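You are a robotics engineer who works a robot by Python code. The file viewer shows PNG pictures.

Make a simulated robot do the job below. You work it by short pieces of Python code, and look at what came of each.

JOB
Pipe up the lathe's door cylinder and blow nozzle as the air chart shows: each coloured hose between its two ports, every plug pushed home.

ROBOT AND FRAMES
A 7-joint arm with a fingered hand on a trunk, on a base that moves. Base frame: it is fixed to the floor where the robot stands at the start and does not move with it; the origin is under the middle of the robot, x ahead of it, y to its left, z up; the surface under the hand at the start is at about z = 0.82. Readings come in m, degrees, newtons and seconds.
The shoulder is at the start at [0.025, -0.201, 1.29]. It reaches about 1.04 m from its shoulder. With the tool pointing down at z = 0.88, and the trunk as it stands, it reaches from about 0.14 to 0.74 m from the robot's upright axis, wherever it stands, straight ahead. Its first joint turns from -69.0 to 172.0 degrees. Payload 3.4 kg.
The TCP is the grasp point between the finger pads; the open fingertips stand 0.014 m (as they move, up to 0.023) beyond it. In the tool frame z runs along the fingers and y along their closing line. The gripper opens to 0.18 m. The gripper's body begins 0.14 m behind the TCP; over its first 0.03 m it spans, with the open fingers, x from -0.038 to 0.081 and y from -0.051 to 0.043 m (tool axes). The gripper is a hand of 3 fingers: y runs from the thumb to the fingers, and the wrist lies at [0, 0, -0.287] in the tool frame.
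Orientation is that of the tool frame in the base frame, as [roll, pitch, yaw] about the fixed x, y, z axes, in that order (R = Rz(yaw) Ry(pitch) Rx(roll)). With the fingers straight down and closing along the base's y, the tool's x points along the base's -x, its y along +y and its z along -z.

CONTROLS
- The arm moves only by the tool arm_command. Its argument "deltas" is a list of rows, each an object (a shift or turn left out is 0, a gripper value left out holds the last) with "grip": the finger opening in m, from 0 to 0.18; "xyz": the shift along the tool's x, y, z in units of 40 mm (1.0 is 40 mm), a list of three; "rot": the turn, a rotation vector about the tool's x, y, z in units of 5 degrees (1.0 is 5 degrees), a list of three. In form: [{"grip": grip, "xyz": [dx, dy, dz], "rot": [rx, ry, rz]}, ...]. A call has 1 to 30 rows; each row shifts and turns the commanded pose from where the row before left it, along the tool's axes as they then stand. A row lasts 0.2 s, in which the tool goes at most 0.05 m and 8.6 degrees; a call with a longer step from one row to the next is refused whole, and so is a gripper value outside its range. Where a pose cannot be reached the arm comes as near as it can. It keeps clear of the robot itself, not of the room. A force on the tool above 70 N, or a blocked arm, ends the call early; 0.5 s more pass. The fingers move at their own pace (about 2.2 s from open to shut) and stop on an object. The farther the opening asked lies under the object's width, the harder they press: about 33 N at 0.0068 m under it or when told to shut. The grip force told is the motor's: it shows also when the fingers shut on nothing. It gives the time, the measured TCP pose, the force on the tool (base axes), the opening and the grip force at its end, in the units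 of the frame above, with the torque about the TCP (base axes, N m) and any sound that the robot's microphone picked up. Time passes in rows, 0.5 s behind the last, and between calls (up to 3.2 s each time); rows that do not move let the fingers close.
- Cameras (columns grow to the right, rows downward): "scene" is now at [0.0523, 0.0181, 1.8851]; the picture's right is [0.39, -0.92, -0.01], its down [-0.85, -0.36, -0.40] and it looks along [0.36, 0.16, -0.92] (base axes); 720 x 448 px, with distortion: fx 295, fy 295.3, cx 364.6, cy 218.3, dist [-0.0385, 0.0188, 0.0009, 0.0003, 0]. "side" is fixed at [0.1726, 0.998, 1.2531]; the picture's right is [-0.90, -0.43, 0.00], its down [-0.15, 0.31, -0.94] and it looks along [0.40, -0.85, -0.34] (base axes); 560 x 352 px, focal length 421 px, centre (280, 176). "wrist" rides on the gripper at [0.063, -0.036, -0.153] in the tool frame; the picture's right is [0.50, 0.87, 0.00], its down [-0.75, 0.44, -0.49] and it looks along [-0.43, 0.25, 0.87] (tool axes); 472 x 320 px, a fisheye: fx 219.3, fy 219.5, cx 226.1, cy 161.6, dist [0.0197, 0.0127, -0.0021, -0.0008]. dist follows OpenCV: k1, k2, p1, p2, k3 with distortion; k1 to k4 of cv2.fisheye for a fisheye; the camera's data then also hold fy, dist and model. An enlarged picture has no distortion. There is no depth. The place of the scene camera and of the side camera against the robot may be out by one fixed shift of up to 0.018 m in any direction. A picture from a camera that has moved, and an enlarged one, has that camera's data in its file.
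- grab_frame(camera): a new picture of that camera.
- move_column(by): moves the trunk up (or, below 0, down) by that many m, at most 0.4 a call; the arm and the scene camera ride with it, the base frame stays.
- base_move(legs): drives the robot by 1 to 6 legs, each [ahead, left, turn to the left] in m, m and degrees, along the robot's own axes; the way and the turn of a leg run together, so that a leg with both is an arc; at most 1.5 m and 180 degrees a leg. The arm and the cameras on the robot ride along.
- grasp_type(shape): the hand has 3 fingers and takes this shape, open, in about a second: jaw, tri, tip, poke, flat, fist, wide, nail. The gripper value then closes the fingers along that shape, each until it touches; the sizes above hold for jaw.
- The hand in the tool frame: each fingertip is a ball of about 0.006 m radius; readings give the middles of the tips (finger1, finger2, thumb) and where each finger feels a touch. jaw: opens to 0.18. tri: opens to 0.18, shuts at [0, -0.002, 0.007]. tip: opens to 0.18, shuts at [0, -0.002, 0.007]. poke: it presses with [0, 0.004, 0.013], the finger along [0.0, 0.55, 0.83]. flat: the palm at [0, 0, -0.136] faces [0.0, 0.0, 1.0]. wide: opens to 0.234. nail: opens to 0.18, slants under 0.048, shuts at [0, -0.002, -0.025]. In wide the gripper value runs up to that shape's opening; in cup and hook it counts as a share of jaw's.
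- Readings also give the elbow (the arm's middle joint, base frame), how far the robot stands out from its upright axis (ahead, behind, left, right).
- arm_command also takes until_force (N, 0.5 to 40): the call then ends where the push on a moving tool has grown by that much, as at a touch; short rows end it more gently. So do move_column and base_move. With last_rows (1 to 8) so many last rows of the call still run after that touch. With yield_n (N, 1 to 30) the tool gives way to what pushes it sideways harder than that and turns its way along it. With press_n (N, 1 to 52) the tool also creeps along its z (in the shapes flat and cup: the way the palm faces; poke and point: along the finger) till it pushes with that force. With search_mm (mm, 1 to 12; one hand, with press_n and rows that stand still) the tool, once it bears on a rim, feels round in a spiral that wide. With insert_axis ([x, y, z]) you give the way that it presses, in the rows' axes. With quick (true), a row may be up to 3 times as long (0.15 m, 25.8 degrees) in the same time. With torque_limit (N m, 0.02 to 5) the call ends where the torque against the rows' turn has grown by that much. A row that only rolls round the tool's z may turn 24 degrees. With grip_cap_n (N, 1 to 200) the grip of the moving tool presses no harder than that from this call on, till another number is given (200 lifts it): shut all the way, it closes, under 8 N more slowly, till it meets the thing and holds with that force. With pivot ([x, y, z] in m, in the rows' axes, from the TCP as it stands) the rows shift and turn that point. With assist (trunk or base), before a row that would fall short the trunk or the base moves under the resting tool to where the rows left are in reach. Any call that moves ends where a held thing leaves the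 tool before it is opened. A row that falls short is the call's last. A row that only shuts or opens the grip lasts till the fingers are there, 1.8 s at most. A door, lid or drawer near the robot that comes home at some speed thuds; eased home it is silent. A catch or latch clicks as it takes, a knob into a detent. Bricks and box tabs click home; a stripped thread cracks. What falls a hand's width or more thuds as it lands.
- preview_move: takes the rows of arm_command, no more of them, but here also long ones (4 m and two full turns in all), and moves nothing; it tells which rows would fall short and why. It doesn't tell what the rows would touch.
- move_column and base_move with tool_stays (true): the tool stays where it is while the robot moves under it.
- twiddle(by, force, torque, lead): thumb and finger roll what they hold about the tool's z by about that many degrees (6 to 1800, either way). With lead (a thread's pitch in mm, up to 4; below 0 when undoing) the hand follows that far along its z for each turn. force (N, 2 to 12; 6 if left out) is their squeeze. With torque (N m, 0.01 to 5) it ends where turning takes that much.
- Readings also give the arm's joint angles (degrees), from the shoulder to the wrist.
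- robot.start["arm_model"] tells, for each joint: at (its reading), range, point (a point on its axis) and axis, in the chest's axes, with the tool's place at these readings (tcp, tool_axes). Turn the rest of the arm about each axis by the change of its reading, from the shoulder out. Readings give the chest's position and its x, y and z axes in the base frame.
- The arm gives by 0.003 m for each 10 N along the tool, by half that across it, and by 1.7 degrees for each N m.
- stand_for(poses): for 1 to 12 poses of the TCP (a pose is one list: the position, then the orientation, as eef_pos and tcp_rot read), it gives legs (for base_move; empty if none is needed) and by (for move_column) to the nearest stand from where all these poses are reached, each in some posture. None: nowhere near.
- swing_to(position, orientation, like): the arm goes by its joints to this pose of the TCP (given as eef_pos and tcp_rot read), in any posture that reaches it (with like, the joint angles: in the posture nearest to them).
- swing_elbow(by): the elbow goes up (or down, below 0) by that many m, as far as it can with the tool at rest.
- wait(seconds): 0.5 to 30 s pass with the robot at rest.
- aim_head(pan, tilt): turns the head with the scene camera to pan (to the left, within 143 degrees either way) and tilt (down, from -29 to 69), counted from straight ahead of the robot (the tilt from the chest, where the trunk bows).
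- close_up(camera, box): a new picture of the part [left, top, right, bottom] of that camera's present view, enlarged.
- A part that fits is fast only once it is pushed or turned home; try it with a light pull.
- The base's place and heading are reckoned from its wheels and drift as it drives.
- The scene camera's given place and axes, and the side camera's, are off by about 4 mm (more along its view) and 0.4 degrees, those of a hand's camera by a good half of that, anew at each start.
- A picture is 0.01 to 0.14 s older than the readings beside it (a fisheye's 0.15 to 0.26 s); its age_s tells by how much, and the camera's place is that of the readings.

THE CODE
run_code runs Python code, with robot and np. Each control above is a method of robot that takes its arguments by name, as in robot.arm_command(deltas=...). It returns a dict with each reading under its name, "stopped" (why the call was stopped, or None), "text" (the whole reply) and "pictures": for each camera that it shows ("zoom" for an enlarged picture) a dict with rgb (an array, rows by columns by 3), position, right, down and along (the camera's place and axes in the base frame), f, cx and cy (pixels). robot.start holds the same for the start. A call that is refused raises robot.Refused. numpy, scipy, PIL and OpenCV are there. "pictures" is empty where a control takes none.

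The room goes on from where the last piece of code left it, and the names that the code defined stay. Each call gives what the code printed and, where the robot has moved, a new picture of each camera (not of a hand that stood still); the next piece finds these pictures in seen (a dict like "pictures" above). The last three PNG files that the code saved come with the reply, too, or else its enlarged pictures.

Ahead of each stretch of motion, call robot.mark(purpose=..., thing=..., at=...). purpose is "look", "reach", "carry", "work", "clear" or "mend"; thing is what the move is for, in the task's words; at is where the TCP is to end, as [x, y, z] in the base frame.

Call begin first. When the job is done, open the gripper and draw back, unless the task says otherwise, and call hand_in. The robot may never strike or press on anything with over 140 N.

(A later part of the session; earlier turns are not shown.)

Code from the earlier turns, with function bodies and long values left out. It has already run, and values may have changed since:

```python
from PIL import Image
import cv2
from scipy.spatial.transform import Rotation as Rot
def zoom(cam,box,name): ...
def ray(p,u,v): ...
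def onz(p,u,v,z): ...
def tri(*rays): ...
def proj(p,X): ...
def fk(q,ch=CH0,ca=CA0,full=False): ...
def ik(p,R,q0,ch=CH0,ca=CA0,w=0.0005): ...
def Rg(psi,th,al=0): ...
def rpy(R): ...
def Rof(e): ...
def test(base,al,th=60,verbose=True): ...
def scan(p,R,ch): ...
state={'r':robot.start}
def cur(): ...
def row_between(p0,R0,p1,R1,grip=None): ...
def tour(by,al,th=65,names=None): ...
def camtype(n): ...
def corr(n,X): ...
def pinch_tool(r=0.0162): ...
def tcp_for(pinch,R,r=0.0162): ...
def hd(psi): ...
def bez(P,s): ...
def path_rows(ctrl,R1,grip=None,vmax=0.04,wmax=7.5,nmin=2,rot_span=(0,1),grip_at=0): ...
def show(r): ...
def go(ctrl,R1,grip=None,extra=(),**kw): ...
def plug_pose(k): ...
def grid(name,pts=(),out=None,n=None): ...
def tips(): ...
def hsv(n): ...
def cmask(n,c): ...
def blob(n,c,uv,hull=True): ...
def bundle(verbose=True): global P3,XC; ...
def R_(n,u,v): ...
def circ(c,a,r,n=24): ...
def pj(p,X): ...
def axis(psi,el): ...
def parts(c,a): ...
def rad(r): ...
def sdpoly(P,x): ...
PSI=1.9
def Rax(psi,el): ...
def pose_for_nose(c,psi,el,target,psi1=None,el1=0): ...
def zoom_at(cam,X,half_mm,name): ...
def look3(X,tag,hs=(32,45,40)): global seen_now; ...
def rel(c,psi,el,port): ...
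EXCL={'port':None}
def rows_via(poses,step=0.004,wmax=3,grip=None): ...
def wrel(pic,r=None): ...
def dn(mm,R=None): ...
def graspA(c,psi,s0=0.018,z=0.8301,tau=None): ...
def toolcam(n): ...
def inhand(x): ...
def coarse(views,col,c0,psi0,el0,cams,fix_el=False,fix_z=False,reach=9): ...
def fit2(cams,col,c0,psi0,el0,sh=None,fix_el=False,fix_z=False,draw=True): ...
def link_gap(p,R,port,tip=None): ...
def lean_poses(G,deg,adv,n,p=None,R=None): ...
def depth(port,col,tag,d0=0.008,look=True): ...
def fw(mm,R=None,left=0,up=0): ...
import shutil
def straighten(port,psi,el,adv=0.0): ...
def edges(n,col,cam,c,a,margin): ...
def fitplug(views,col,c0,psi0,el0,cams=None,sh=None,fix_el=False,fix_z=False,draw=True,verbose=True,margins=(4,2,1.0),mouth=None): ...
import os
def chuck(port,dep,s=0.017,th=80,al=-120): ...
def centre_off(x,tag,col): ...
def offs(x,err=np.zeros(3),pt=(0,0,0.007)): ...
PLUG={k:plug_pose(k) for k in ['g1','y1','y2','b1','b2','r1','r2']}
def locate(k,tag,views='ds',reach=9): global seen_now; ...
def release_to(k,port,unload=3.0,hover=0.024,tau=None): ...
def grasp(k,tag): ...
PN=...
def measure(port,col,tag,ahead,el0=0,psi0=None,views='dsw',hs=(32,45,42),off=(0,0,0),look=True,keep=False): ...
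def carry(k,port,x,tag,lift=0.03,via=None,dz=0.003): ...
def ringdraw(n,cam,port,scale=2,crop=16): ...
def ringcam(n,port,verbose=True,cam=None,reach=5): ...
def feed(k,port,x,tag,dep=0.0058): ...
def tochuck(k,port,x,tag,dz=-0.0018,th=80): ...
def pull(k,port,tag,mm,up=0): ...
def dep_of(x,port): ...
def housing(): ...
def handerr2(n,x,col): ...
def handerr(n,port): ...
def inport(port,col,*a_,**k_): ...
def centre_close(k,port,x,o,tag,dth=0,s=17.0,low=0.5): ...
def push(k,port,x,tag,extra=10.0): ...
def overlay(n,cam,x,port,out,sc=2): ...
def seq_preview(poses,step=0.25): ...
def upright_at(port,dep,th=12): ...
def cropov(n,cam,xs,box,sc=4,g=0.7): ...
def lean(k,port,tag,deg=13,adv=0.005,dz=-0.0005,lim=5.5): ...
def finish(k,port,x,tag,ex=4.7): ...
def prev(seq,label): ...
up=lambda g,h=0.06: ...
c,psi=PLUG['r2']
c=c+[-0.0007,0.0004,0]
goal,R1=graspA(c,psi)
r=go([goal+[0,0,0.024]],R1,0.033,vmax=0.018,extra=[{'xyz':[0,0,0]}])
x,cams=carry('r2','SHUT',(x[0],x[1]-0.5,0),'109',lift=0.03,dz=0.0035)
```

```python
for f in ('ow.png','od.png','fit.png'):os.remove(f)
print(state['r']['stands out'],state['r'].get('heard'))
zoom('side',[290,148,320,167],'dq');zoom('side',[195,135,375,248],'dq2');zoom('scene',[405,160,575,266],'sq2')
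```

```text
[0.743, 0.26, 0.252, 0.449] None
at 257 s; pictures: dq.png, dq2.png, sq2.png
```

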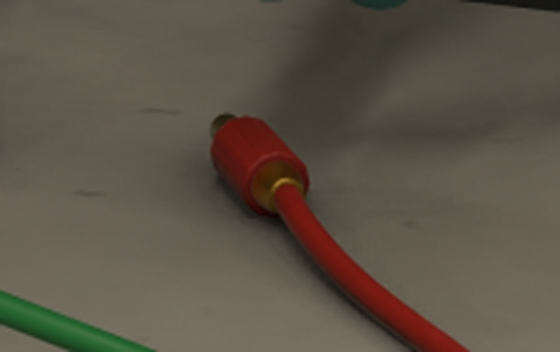

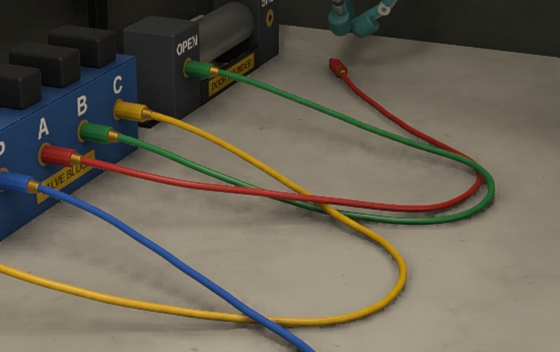

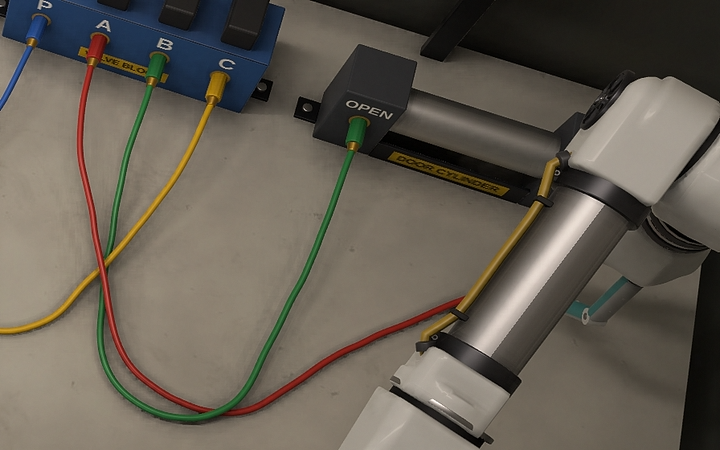

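```python
pd=corr('dq',XC);c2=onz(pd,258,165,0.8298);print(c2)
PLUG['r2']=(c2,-53);x=locate('r2','110',views='d')
ps2=corr('sq2',XC)
pts=[(93,65,0.870),(82,120,0.862),(88,185,0.85),(102,260,0.838),(113,335,0.828),(135,378,0.826),(175,403,0.826),(215,413,0.826),(250,409,0.826),(300,380,0.826),(350,349,0.826),(410,322,0.826),(462,300,0.826)]
H=np.array([onz(ps2,*q) for q in pts]+[x[0]-0.021*axis(x[1],0)]);print(np.round(H,3));print('length',np.linalg.norm(np.diff(H,axis=0),axis=1).sum())
sc_=dict(robot.grab_frame(camera='scene')['pictures']['scene'])
zoom('scene',[520,120,720,245],'sq3');p3=corr('sq3',XC)
pdn=dict(robot.grab_frame(camera='side')['pictures']['side'])
print('table right edge',onz(sc_,575,190,0.8225),onz(sc_,557,338,0.8225))
```

```text
[ 0.6981 -0.2459  0.8298]
plug [ 0.6971 -0.2447  0.8298] psi -51.9 el 0.0 shifts [-0. -0.] n [261] cost 9.0
[[ 0.74   0.194  0.87 ]
 [ 0.683  0.185  0.862]
 [ 0.626  0.157  0.85 ]
 [ 0.563  0.12   0.838]
 [ 0.501  0.087  0.828]
 [ 0.47   0.055  0.826]
 [ 0.462  0.015  0.826]
 [ 0.467 -0.02   0.826]
 [ 0.483 -0.048  0.826]
 [ 0.527 -0.082  0.826]
 [ 0.574 -0.117  0.826]
 [ 0.622 -0.161  0.826]
 [ 0.663 -0.201  0.826]
 [ 0.684 -0.228  0.83 ]]
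length 0.6924849032882942
table right edge [ 0.9357 -0.4005  0.8225] [ 0.3273 -0.4209  0.8225]
at 257 s; pictures: fit.png, sq3.png
```

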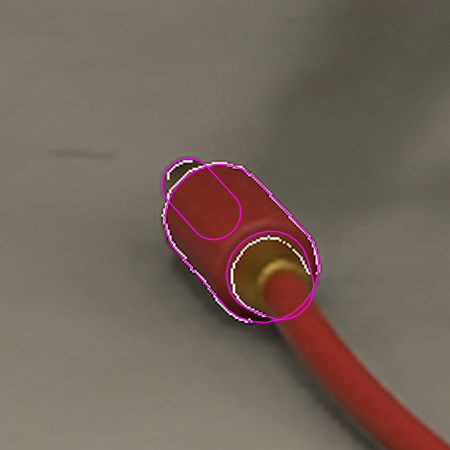

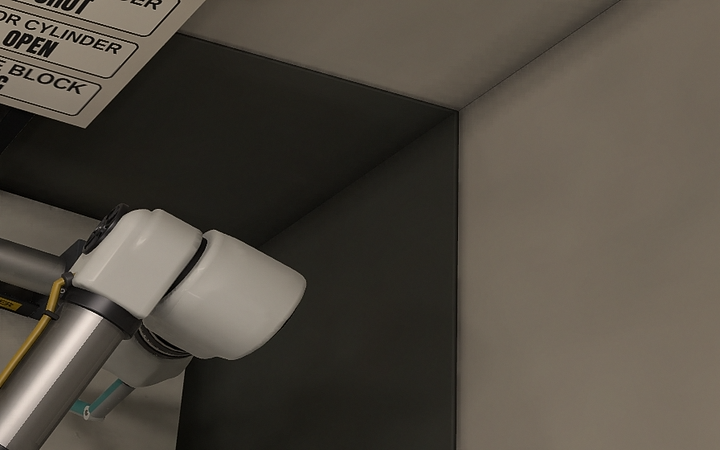

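```python
from scipy.optimize import minimize
from scipy.interpolate import splprep,splev
os.remove('fit.png');os.remove('sq3.png')
class Hose:
    def __init__(s,P,lf=0.08,N=35):
        tck,_=splprep(P.T,s=1e-5,k=3);Q=np.array(splev(np.linspace(0,1,600),tck)).T;d=np.r_[0,np.cumsum(np.linalg.norm(np.diff(Q,axis=0),axis=1))]
        s.l=d[-1]/N;Q=np.c_[np.interp(np.linspace(0,d[-1],N+1),d,Q[:,0]),np.interp(np.linspace(0,d[-1],N+1),d,Q[:,1])]
        s.th=np.unwrap(np.arctan2(*np.diff(Q,axis=0).T[::-1]));s.x0=Q[0];s.N=N;s.th0=np.radians(181.9)+2*np.pi*np.round((s.th[0]-np.pi)/2/np.pi);s.f=1/lf**3
    def pts(s,th=None):
        th=s.th if th is None else th
        return s.x0+np.cumsum(s.l*np.c_[np.cos(th),np.sin(th)],0)
    def step(s,tail,psi,lifted):
        old=s.pts();ss=(np.arange(s.N)+1)*s.l;L=ss[-1];w=np.where(ss<0.18,0,1.0);w[np.argmin(abs(ss-0.19))]+=0.06/s.l
        if lifted:w[ss>L-0.16]=0;w[np.argmin(abs(ss-(L-0.17)))]+=0.055/s.l
        w*=s.f*s.l;te=None
        if tail is not None:te=np.radians(psi);te+=2*np.pi*np.round((s.th[-1]-te)/2/np.pi)
        K=3e6
        def E(th):
            X=s.pts(th);d=np.diff(th);e=0.5*(d@d)/s.l+(th[0]-s.th0)**2/s.l;g=np.zeros(s.N);g[1:]+=d/s.l;g[:-1]-=d/s.l;g[0]+=2*(th[0]-s.th0)/s.l
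            D=X-old;n=np.sqrt((D*D).sum(1)+1e-4**2);e+=w@n;F=D*(w/n)[:,None]
            if te is not None:
                e+=(th[-1]-te)**2/s.l;g[-1]+=2*(th[-1]-te)/s.l;q=X[-1]-tail;e+=0.5*K*q@q;F[-1]+=K*q
            C=np.cumsum(F[::-1],0)[::-1];g+=s.l*(-np.sin(th)*C[:,0]+np.cos(th)*C[:,1]);return e,g
        s.th=minimize(E,s.th,jac=True,method='BFGS',options={'maxiter':400}).x
        if te is None:return
        T=K*(s.pts()[-1]-tail);a=np.array([np.cos(te),np.sin(te)]);M=2*(s.th[-1]-te)/s.l
        T=-T*-1;Tl=a[0]*T[1]-a[1]*T[0];return M-0.026*Tl,T@a,Tl
def run(h,way,n=8):
    out=[]
    for (c0,p0,l0),(c1,p1,l1) in zip(way[:-1],way[1:]):
        m=max(2,int(max(np.linalg.norm(np.subtract(c1,c0))/0.008,abs(p1-p0)/5)));res=[]
        for t in np.linspace(0,1,m+1)[1:]:
            c=np.array(c0)*(1-t)+np.array(c1)*t;ps=p0*(1-t)+p1*t;res.append(h.step(c-0.021*hd(ps)[:2],ps,l1))
        res=np.array(res);out.append('M max %.1f end %.1f, pull %.0f'%(res[np.argmax(abs(res[:,0])),0],res[-1,0],res[-1,1]))
    return out
import copy,time
t0=time.time();h0=Hose(H[:,:2]);c0=tuple(x[0][:2]);FIN=(0.749,-0.259)
ways={'direct':[(c0,-52,0),((0.71,-0.259),-10,1),(FIN,2,1)],
'right+back':[(c0,-52,0),((0.745,-0.32),-45,0),((0.715,-0.275),5,0),(FIN,2,1)],
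'far right':[(c0,-52,0),((0.745,-0.345),-45,0),((0.70,-0.28),5,0),(FIN,2,1)],
'overturn':[(c0,-52,0),((0.745,-0.28),20,0),(FIN,2,1)],
'right,side':[(c0,-52,0),((0.745,-0.33),-40,0),((0.745,-0.27),2,0),(FIN,2,1)]}
img=np.full((520,700,3),255,np.uint8)
def dr(P,col):cv2.polylines(img,[np.round(np.c_[(0.25-P[:,1])*1000,(0.85-P[:,0])*1000]).astype(np.int32)],False,col,2,cv2.LINE_AA)
dr(h0.pts(),(0,0,0))
for (k,w),col in zip(ways.items(),[(255,0,0),(0,160,0),(0,0,255),(200,0,200),(0,170,170)]):
    h=copy.deepcopy(h0);print(k,run(h,w));dr(h.pts(),col)
Image.fromarray(img).save('hose.png');print(time.time()-t0)
```

```text
direct ['M max -26.2 end -26.2, pull -371', 'M max -32.9 end -32.9, pull -456']
right+back ['M max -6.5 end -6.5, pull -1002', 'M max 8.1 end 7.0, pull 521', 'M max -6.2 end -6.2, pull 80']
far right ['M max -12.4 end -12.4, pull -1037', 'M max 16.0 end 16.0, pull 490', 'M max 10.2 end 0.9, pull 69']
overturn ['M max -63.1 end -63.1, pull -255', 'M max -19.6 end 6.8, pull 290']
right,side ['M max -15.0 end -15.0, pull -1001', 'M max 14.6 end 14.6, pull 401', 'M max 11.1 end 11.1, pull 316']
3.211432456970215
at 257 s; pictures: hose.png
```

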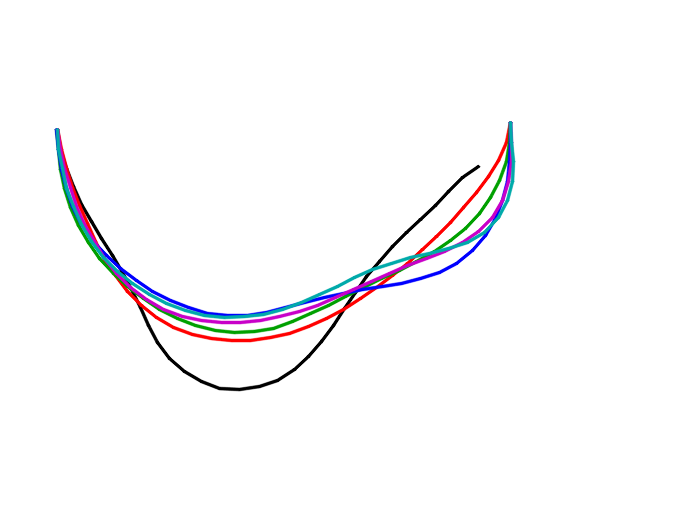

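```python
os.remove('hose.png')
for k,w in {'a':[(c0,-52,0),((0.733,-0.328),-47,0),((0.712,-0.278),2,0),(FIN,2,1)],'b':[(c0,-52,0),((0.735,-0.335),-47,0),((0.715,-0.275),0,0),(FIN,2,1)],'c':[(c0,-52,0),((0.735,-0.335),-47,0),((0.728,-0.275),-3,0),(FIN,2,1)]}.items():
    for lf in (0.06,0.08,0.11):
        h=Hose(H[:,:2],lf);print(k,lf,run(h,w))
c,psi=PLUG['r2'];goal,R1=graspA(c+[0.0012,-0.0008,0],psi,s0=0.019)
robot.mark(purpose='mend',thing='red hose plug (slipped, grip again)',at=[float(v) for v in goal])
r=go([goal+[0,0,0.024]],R1,0.033,vmax=0.018,wmax=8,extra=[{'xyz':[0,0,0]}]);print(rad(r))
x=locate('r2','111',views='w');inhand(x)
```

```text
a 0.06 ['M max -16.5 end -16.5, pull -2352', 'M max 30.6 end 30.6, pull 974', 'M max 14.3 end 10.1, pull 374']
a 0.08 ['M max -8.2 end -8.2, pull -1004', 'M max 9.7 end 9.1, pull 527', 'M max -9.9 end -9.9, pull -19']
a 0.11 ['M max -4.3 end -4.3, pull -386', 'M max -3.5 end -3.5, pull 213', 'M max -14.7 end -14.7, pull -150']
b 0.06 ['M max -18.5 end -18.5, pull -2407', 'M max 36.5 end 36.5, pull 963', 'M max 20.3 end 14.9, pull 398']
b 0.08 ['M max -9.4 end -9.4, pull -1021', 'M max 14.1 end 14.1, pull 529', 'M max 6.5 end -6.2, pull 1']
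b 0.11 ['M max -5.0 end -5.0, pull -390', 'M max -1.8 end 0.1, pull 221', 'M max -12.8 end -12.8, pull -134']
c 0.06 ['M max -18.5 end -18.5, pull -2407', 'M max 36.6 end 36.6, pull 931', 'M max 19.5 end 16.3, pull 423']
c 0.08 ['M max -9.4 end -9.4, pull -1021', 'M max 15.0 end 15.0, pull 524', 'M max 7.0 end 1.3, pull 168']
c 0.11 ['M max -5.0 end -5.0, pull -390', 'M max -1.2 end 1.0, pull 218', 'M max -10.8 end -10.8, pull -101']
stopped : None | clock : 259.1 | eef_pos : [0.6898, -0.2416, 0.8603] | tcp_rot : [180.0, -11.8, -51.7] | ft_force : [-0.5, 0.5, 0.1] | torque : [-0.02, 0.0, -0.02] | width : 0.0341 | finger_force : 0.1 | fingertips : [[0.0208, 0.0116, 0.0066], [-0.0199, 0.0114, 0.0059], [0.0006, -0.0231, 0.0067]] | joint angles : [48.0, -1.5, 15.5, 64.1, -20.5, -99.7, 126.2] | elbow : [0.3318, -0.0536, 1.0468] | joints allow a turn about the tool's z of : [50.0, -340.0] | 
  rows 7 err mm [ 0.   1.1 -0.6] rot err [0.16 0.12 0.15]
radial [23.8 22.9 23.1] lateral [-0.4 -0.1  0.6] z [6.6 5.9 6.7]
plug [ 0.6984 -0.2434  0.8298] psi -51.7 el -0.0 shifts [-0.  0.] n [233] cost 4.1
f1 s -1.9 left -17.2 up 28.3 | f2 s 38.1 left -17.0 up 20.7 | th s 17.8 left 17.5 up 24.1 | tilt rel 11.8 yaw rel 0.0
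at 259 s; pictures: scene, wrist, side, fit.png
```

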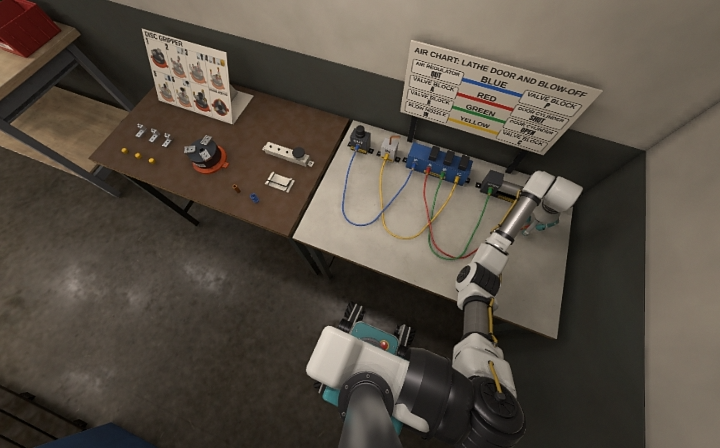

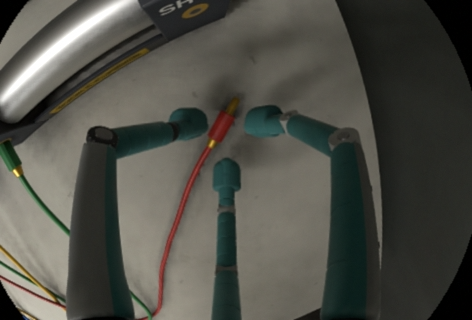

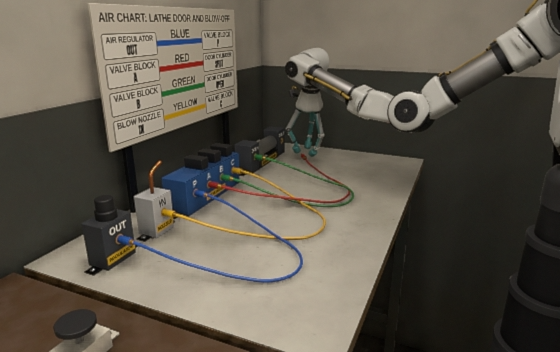

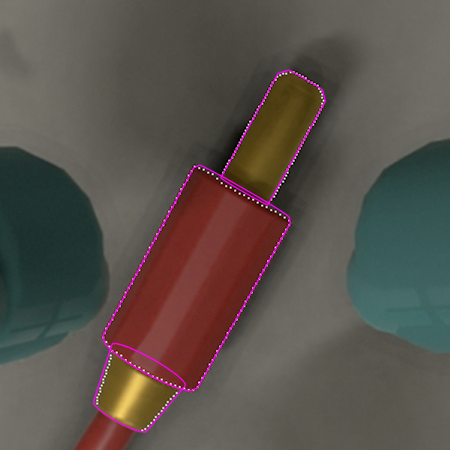

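```python
c,psi=PLUG['r2'];goal,R1=graspA(c,psi,s0=0.0193)
robot.mark(purpose='mend',thing='red hose plug (slipped, grip again)',at=[float(v) for v in goal])
rows=rows_via([(goal+[0,0,0.009],R1)],step=0.006,grip=0.029)+[dn(2.5,R1)]*2+[dn(1.5,R1)]*5
r=robot.arm_command(deltas=rows,until_force=2.5);show(r);print(rad(r))
rows=[{'grip':0.0,'xyz':[0,0,0.0001]}]+[dn(0.6)]*5+[{'xyz':[0,0,0]}]*2
r=robot.arm_command(deltas=rows,grip_cap_n=7.8);show(r);print(rad(r))
PLUG['r2']=(c,psi+4.5)
x=locate('r2','112',views='w');inhand(x);shutil.copy('fit.png','fit0.png')
zoom_at('side',x[0],30,'dq')
```

```text
stopped : stopped in row 10: the force on the tool changed by as much as was asked; the commanded pose now lies on the row's line, as far along as the tool got | clock : 261.7 | eef_pos : [0.6885, -0.2424, 0.8388] | tcp_rot : [180.0, -12.2, -51.7] | ft_force : [-0.8, -0.3, 1.2] | torque : [0.02, -0.01, -0.01] | width : 0.0281 | finger_force : 0.0 | fingertips : [[0.0182, 0.01, 0.0069], [-0.018, 0.0102, 0.0071], [0.0, -0.0209, 0.0068]] | touch : [None, [-0.0194, 0.0073, 0.0144], None] | joint angles : [46.6, -1.6, 15.6, 62.7, -20.6, -96.9, 126.9] | elbow : [0.3251, -0.052, 1.0409] | joints allow a turn about the tool's z of : [50.0, -340.0] | stopped in row 10 : the force on the tool changed by as much as was asked; the commanded pose now lies on the row's line, as far along as the tool got | 
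radial [20.8 20.7 20.9] lateral [-0.4 -0.2  0. ] z [6.9 7.1 6.8]
stopped : None | clock : 264.1 | eef_pos : [0.6909, -0.2427, 0.8371] | tcp_rot : [180.0, -12.4, -51.7] | ft_force : [-2.4, -0.8, 4.6] | mean force : [-1.96, 0.62, 4.98] | torque : [0.0, 0.04, 0.0] | width : 0.0147 | finger_force : 7.7 | fingertips : [[0.0088, 0.0073, 0.0058], [-0.0086, 0.0066, 0.0059], [-0.0003, -0.0146, 0.0072]] | touch : [[0.0075, 0.0036, 0.0114], [-0.0082, 0.0026, 0.0085], [-0.0001, -0.0096, 0.0078]] | joint angles : [46.7, -1.6, 15.5, 62.3, -20.6, -96.5, 127.1] | elbow : [0.3251, -0.052, 1.0409] | joints allow a turn about the tool's z of : [50.0, -340.0] | 
radial [11.3 10.7 14.6] lateral [ 1.9  1.4 -0.3] z [5.8 5.9 7.2]
plug [ 0.6999 -0.2465  0.8298] psi -46.2 el -0.0 shifts [-0. -0.] n [284] cost 6.6
f1 s 12.8 left -12.1 up 3.5 | f2 s 29.7 left -9.7 up -0.3 | th s 19.3 left 10.6 up 0.2 | tilt rel 12.3 yaw rel 5.6
at 264 s; pictures: scene, wrist, side, fit.png, fit0.png, dq.png
```

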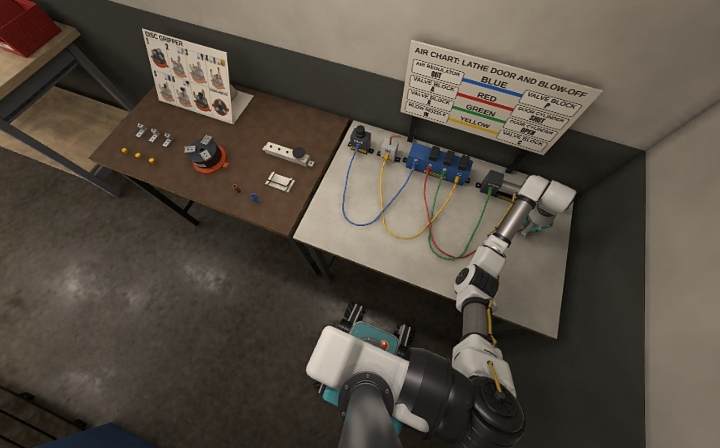

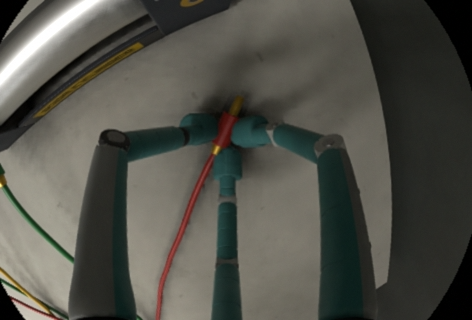

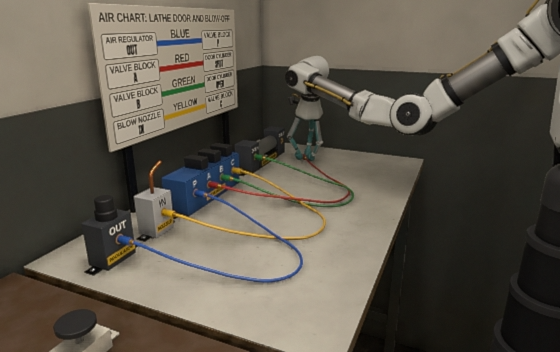

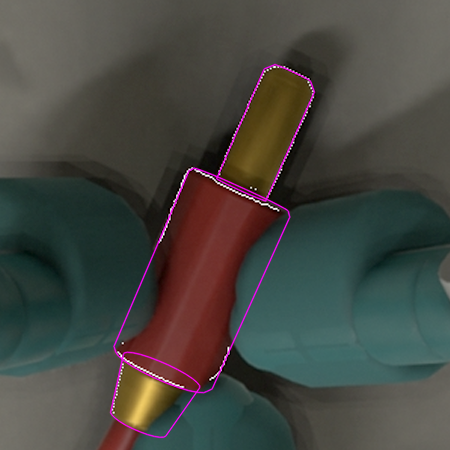

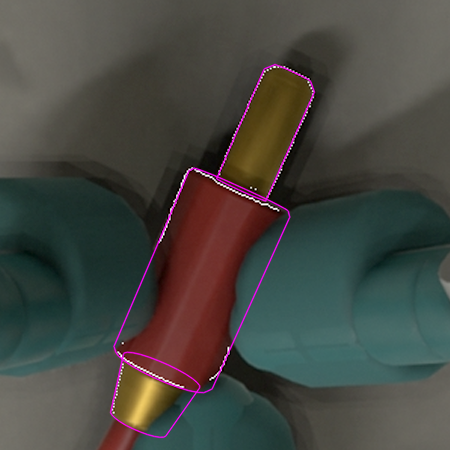

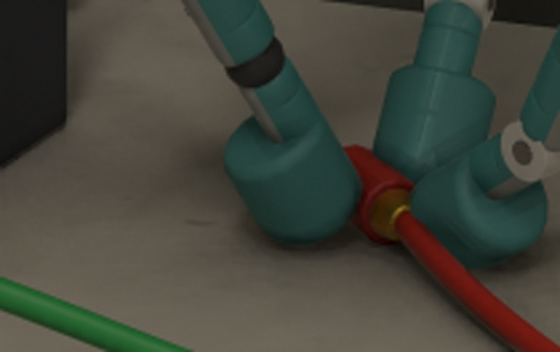

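```python
os.remove('fit0.png');os.remove('dq.png')
def plug_pose(x,c1,psi1):
    p,R=cur();dR=Rot.from_euler('z',psi1-x[1],degrees=True).as_matrix();return np.array(c1)+dR@(p-x[0]),dR@R
def touches(x):
    p,R=cur();a=axis(x[1],x[2]);l=np.cross([0,0,1],a);l/=np.linalg.norm(l);u=np.cross(a,l)
    for nm,t in zip(('f1','f2','th'),state['r'].get('touch',[None]*3)):
        if t is not None:d=p+R@np.array(t)-x[0];print(nm,'touch s %.1f left %.1f up %.1f'%(13-d@a*1000,d@l*1000,d@u*1000),end=' | ')
    print()
touches(x)
def held_fit(x_pred,tag,views='wd'):
    EXCL['port']=None;look3(x_pred[0],tag,(32,45,42));cams={};sh={}
    for v in views:
        n=v+tag;cams[n]=toolcam(n) if v=='w' else corr(n,XC);sh[n]={'w':1.5,'d':0.3}[v]
    x=coarse(list(cams),'r',*x_pred,cams,fix_el=True,reach=6)
    x=fitplug(list(cams),'r',*x,cams=cams,sh=sh,margins=(3,1.5,1.0));inhand(x)
    for v in 'ws':os.remove(v+tag+'.png')
    return x
c1=np.array([0.734,-0.331,0.8298+0.008]);goal,R1=plug_pose(x,c1,-47);p,R=cur()
ctrl=[p+[0,0,0.010],goal+[-0.008,0.02,0],goal]
t=robot.preview_move(deltas=path_rows(ctrl,R1,vmax=0.013,wmax=4))['text'];print(t.split('\n')[0])
if 'every row' in t:
    robot.mark(purpose='carry',thing='red hose plug (drawing slack towards SHUT)',at=[float(v) for v in goal])
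    r=go(ctrl,R1,vmax=0.013,wmax=4,extra=[{'xyz':[0,0,0]}]*2);print(rad(r))
    if r['stopped'] is None:x=held_fit((c1,-47,-2),'113');touches(x)
```

```text
f1 touch s 12.5 left -8.4 up -2.2 | f2 touch s 28.3 left -5.9 up -2.8 | th touch s 19.4 left 5.5 up -0.3 | 
every row is in reach
stopped : None | clock : 267.7 | eef_pos : [0.7243, -0.3259, 0.842] | tcp_rot : [179.9, -11.9, -52.2] | ft_force : [-0.1, 1.1, 0.3] | mean force : [0.05, 0.09, -0.22] | torque : [0.0, -0.02, -0.01] | width : 0.0146 | finger_force : 8.5 | fingertips : [[0.0086, 0.0056, 0.0057], [-0.0091, 0.0061, 0.0062], [-0.0007, -0.0145, 0.007]] | touch : [[0.0092, 0.0022, 0.0121], [-0.008, 0.0017, 0.008], [-0.0002, -0.0106, 0.0081]] | joint angles : [56.7, 7.7, 15.8, 42.6, -16.3, -88.2, 125.8] | elbow : [0.3619, -0.1166, 1.0981] | joints allow a turn about the tool's z of : [50.0, -330.0] | 
  rows 14 err mm [-0.8  1.2 -3.1] rot err [0.34 0.38 0.25]
radial [10.2 10.9 14.5] lateral [ 0.5  0.7 -0.7] z [5.7 6.2 7. ]
plug [ 0.7331 -0.3305  0.8329] psi -44.3 el 0.1 shifts [-1.5 -0.5  0.1 -0. ] n [310, 139] cost 11.6
f1 s 13.8 left -9.8 up 5.3 | f2 s 30.9 left -7.9 up 1.1 | th s 19.8 left 11.3 up 2.0 | tilt rel 11.7 yaw rel 8.1
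f1 touch s 11.4 left -6.7 up -0.9 | f2 touch s 28.9 left -3.7 up -0.4 | th touch s 19.6 left 7.4 up 1.1 |
at 268 s; pictures: scene, wrist, side, d113.png, fit.png
```

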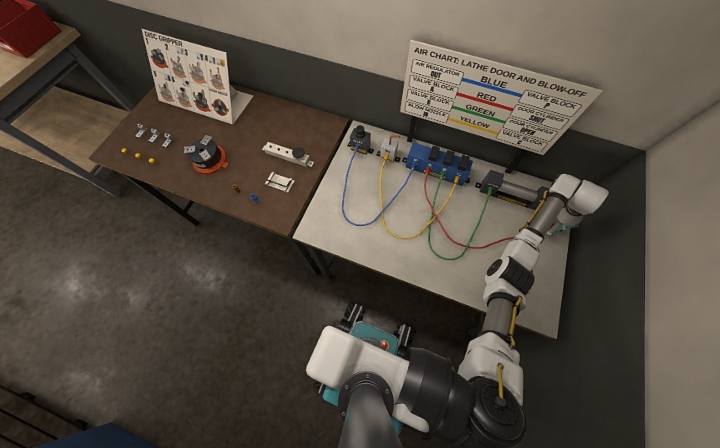

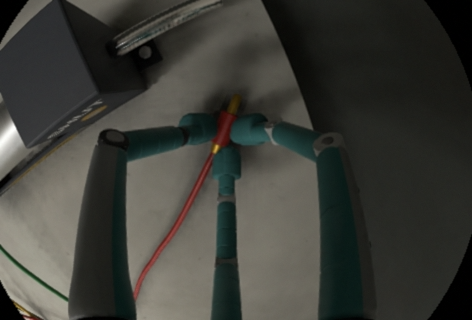

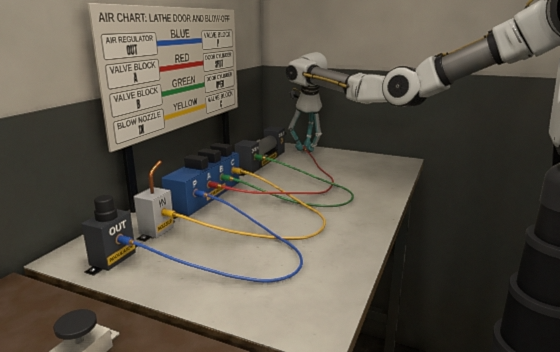

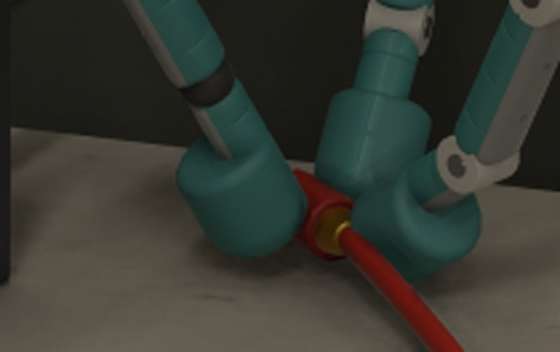

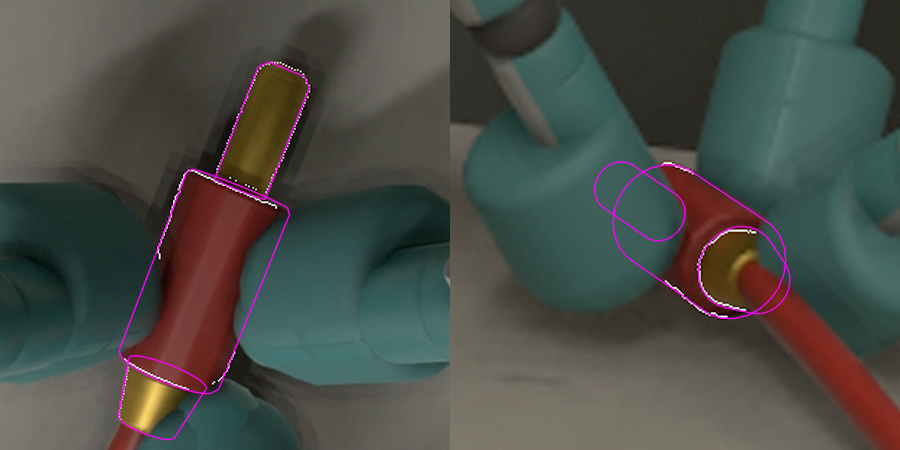

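```python
os.remove('d113.png')
c1=np.array([0.722,-0.277,x[0][2]+0.002]);goal,R1=plug_pose(x,c1,-1);p,R=cur()
ctrl=[goal]
t=robot.preview_move(deltas=path_rows(ctrl,R1,vmax=0.008,wmax=4))['text'];print(t.split('\n')[0])
if 'every row' in t:
    robot.mark(purpose='carry',thing='red hose plug to '+PN['SHUT'],at=[float(v) for v in goal])
    r=go(ctrl,R1,vmax=0.008,wmax=4,extra=[{'xyz':[0,0,0]}]*2);print(rad(r))
    if r['stopped'] is None:x=held_fit((c1,-2,-1),'114');touches(x)
```

```text
every row is in reach
stopped : None | clock : 270.9 | eef_pos : [0.7123, -0.2786, 0.8448] | tcp_rot : [179.6, -11.8, -9.3] | ft_force : [0.1, 0.1, -0.6] | mean force : [-0.01, 0.06, -0.39] | torque : [0.01, -0.01, -0.01] | width : 0.0158 | finger_force : 8.2 | fingertips : [[0.0049, 0.0073, 0.0049], [-0.0072, 0.0071, 0.0052], [-0.0001, -0.0138, 0.0076]] | touch : [[0.0057, 0.0035, 0.0107], [-0.0057, 0.0029, 0.007], [-0.0008, -0.0103, 0.0082]] | joint angles : [48.7, 6.5, 14.3, 59.8, -5.7, -95.2, 83.5] | elbow : [0.3318, -0.1075, 1.0557] | joints allow a turn about the tool's z of : [100.0, -290.0] | 
  rows 16 err mm [-0.1  1.1  0.8] rot err [-0.27  0.15 -0.47]
radial [ 7.9  9.8 13.8] lateral [ 3.9  2.5 -0.1] z [4.9 5.2 7.6]
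plug [ 0.7209 -0.2764  0.836 ] psi -0.8 el -3.0 shifts [-0.8 -1.6  0.1 -0.1] n [313, 127] cost 4.8
f1 s 17.2 left -10.4 up 4.8 | f2 s 28.7 left -8.5 up 1.4 | th s 18.2 left 11.0 up 0.9 | tilt rel 14.6 yaw rel 8.9
f1 touch s 14.4 left -7.0 up -0.6 | f2 touch s 26.2 left -4.6 up 0.1 | th touch s 19.2 left 7.7 up 0.2 |
at 271 s; pictures: scene, wrist, side, d114.png, fit.png
```

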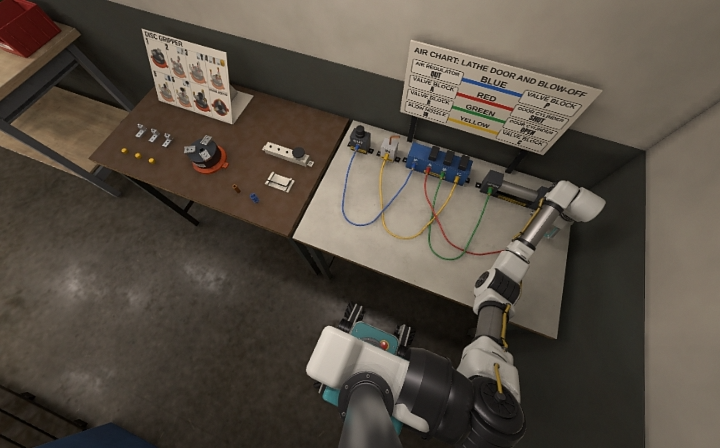

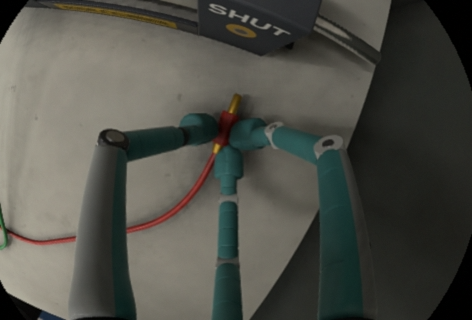

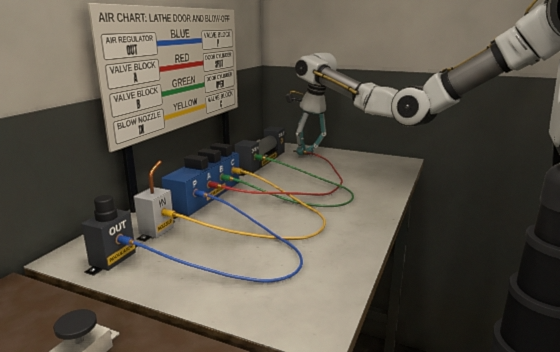

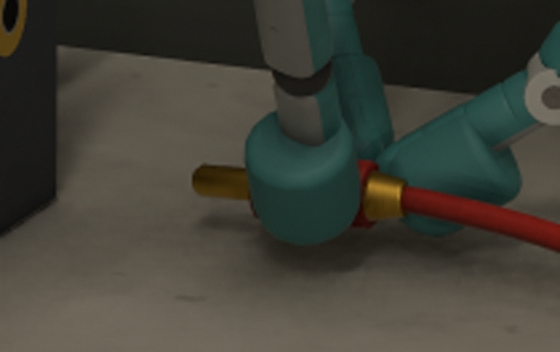

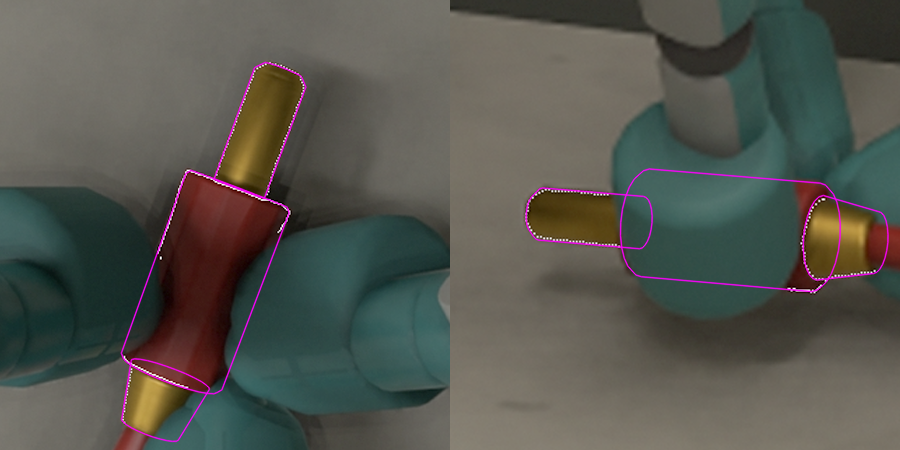

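```python
os.remove('d114.png')
zoom('side',[270,135,365,195],'dq2');pd2=corr('dq2',XC)
m=cmask('dq2','r');v,u=np.nonzero(m)
img=np.full((520,700,3),255,np.uint8)
Pw=np.array([onz(pd2,a_,b_,0.826) for a_,b_ in zip(u[::5],v[::5])])
for q in Pw:cv2.circle(img,(int((0.25-q[1])*1000),int((0.85-q[0])*1000)),1,(255,150,150),-1)
w=[(c0,-50,0),((0.7331,-0.3305),-44.3,0),((0.7209,-0.2764),-0.8,0)]
for lf,col in ((0.05,(0,0,255)),(0.065,(0,160,0)),(0.08,(0,0,0)),(0.11,(200,0,200))):
    h=Hose(H[:,:2],lf);o_=run(h,w);dr(h.pts(),col);print(lf,o_[-1],'| lift:',run(h,[w[-1],((0.735,-0.265),1,1),(FIN,2,1),((0.765,-0.2585),2,1)]),'| failed path',run(Hose(H[:,:2],lf),[(c0,-52,0),((0.71,-0.259),-18,1)]))
Image.fromarray(img).save('hose.png')
x2=held_fit(x,'115');os.remove('d115.png')
```

```text
0.05 M max 51.9 end 51.9, pull 1348 | lift: ['M max 22.0 end 21.7, pull 501', 'M max 19.8 end 17.6, pull 467', 'M max 13.0 end 7.4, pull 340'] | failed path ['M max -55.4 end -55.4, pull -1965']
0.065 M max 27.3 end 27.3, pull 820 | lift: ['M max 15.4 end 14.9, pull 402', 'M max 12.7 end 10.0, pull 342', 'M max 4.3 end -3.8, pull 108'] | failed path ['M max -31.6 end -31.6, pull -848']
0.08 M max 12.9 end 12.9, pull 524 | lift: ['M max 6.5 end 5.3, pull 245', 'M max -3.2 end -3.2, pull 85', 'M max -21.7 end -21.7, pull -335'] | failed path ['M max -20.3 end -20.3, pull -417']
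0.11 M max -1.8 end -0.6, pull 217 | lift: ['M max -8.2 end -8.2, pull -41', 'M max -12.4 end -12.4, pull -123', 'M max -15.9 end -15.9, pull -179'] | failed path ['M max -11.2 end -11.2, pull -170']
plug [ 0.721  -0.2765  0.836 ] psi -0.8 el -3.0 shifts [-0.9 -1.5  0.1 -0.1] n [313, 128] cost 5.2
f1 s 17.3 left -10.4 up 4.9 | f2 s 28.7 left -8.4 up 1.5 | th s 18.2 left 11.1 up 1.0 | tilt rel 14.6 yaw rel 8.9
at 271 s; pictures: dq2.png, hose.png, fit.png
```

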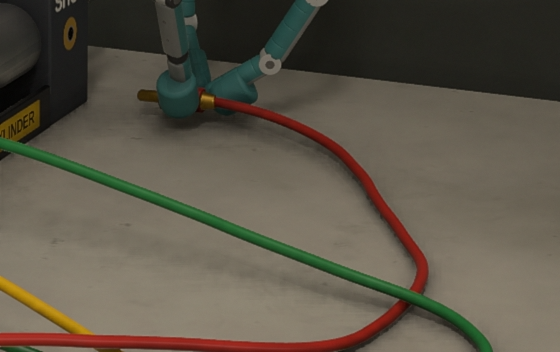

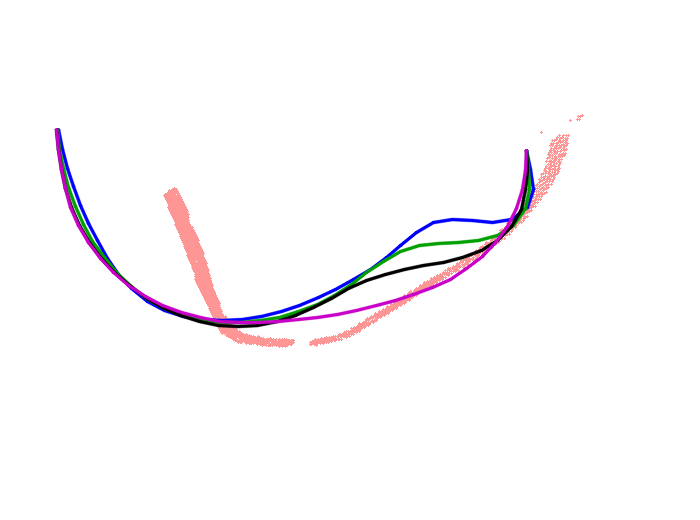

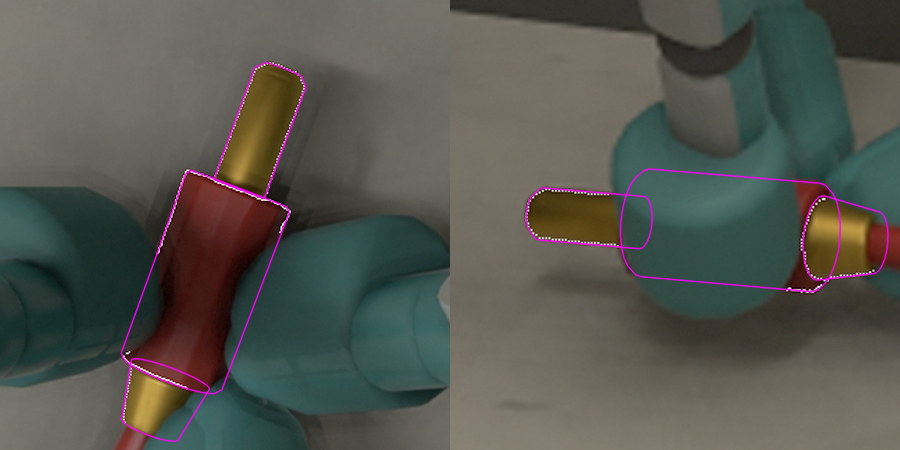

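```python
for f in ('dq2.png','hose.png'):os.remove(f)
x=x2;p,R=cur();goal,R1=pose_for_nose(x[0],x[1],x[2]+1.0,P3['SHUT']-0.009*hd(PSI)+[0,0,0.0015])
ctrl=[p+[0.012,0.012,0.008],goal-0.008*hd(PSI),goal]
t=robot.preview_move(deltas=path_rows(ctrl,R1,vmax=0.0075,wmax=3))['text'];print(t.split('\n')[0])
robot.mark(purpose='carry',thing='red hose plug to '+PN['SHUT'],at=[float(v) for v in goal])
r=go(ctrl,R1,vmax=0.0075,wmax=3,extra=[{'xyz':[0,0,0]}]*2);print(rad(r))
if r['stopped'] is None:
    x,cams=measure('SHUT','r','116',-0.009,views='dw');touches(x)
    overlay('w116',cams['w116'],x,'SHUT','ow.png');overlay('d116',cams['d116'],x,'SHUT','od.png')
```

```text
every row is in reach
stopped : None | clock : 273.4 | eef_pos : [0.7395, -0.2613, 0.8815] | tcp_rot : [-179.9, -13.9, -6.6] | ft_force : [0.3, 0.3, 0.0] | mean force : [-0.17, 0.58, -0.09] | torque : [-0.01, -0.01, 0.01] | width : 0.0137 | finger_force : 5.3 | fingertips : [[0.0049, 0.0073, 0.0049], [-0.0074, 0.0066, 0.0057], [-0.0001, -0.0138, 0.0076]] | touch : [[0.0051, 0.0039, 0.011], [-0.0056, 0.0029, 0.0069], [-0.0005, -0.0103, 0.0092]] | joint angles : [52.7, 5.8, 13.0, 58.3, -5.2, -95.9, 82.4] | elbow : [0.3472, -0.1023, 1.0767] | joints allow a turn about the tool's z of : [100.0, -290.0] | 
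  rows 12 err mm [ 0.5  0.2 -0.9] rot err [ 0.18 -0.17  0.12]
radial [ 7.9  9.7 13.8] lateral [ 3.9  2.  -0.1] z [4.9 5.7 7.6]
d116 ring shift mm [-0.33 -0.45] score 0.69
w116 ring shift mm [ 0.63 -2.  ] score 0.62
plug [ 0.7476 -0.258   0.8729] psi 0.1 el 0.7 shifts [-0.  -0.  -0.2  0.2] n [152, 256] cost 7.6
nose rel. port: ahead -9.2 left 0.0 up 0.9 mm; yaw -1.8 pitch 0.7
f1 s 16.0 left -11.2 up 5.0 | f2 s 27.7 left -9.1 up 1.4 | th s 17.8 left 10.3 up 1.2 | tilt rel 13.1 yaw rel 6.9
f1 touch s 14.1 left -8.0 up -0.9 | f2 touch s 25.2 left -5.7 up 0.7 | th touch s 18.2 left 6.8 up -0.4 |
at 274 s; pictures: scene, wrist, side, fit.png, ow.png, od.png
```

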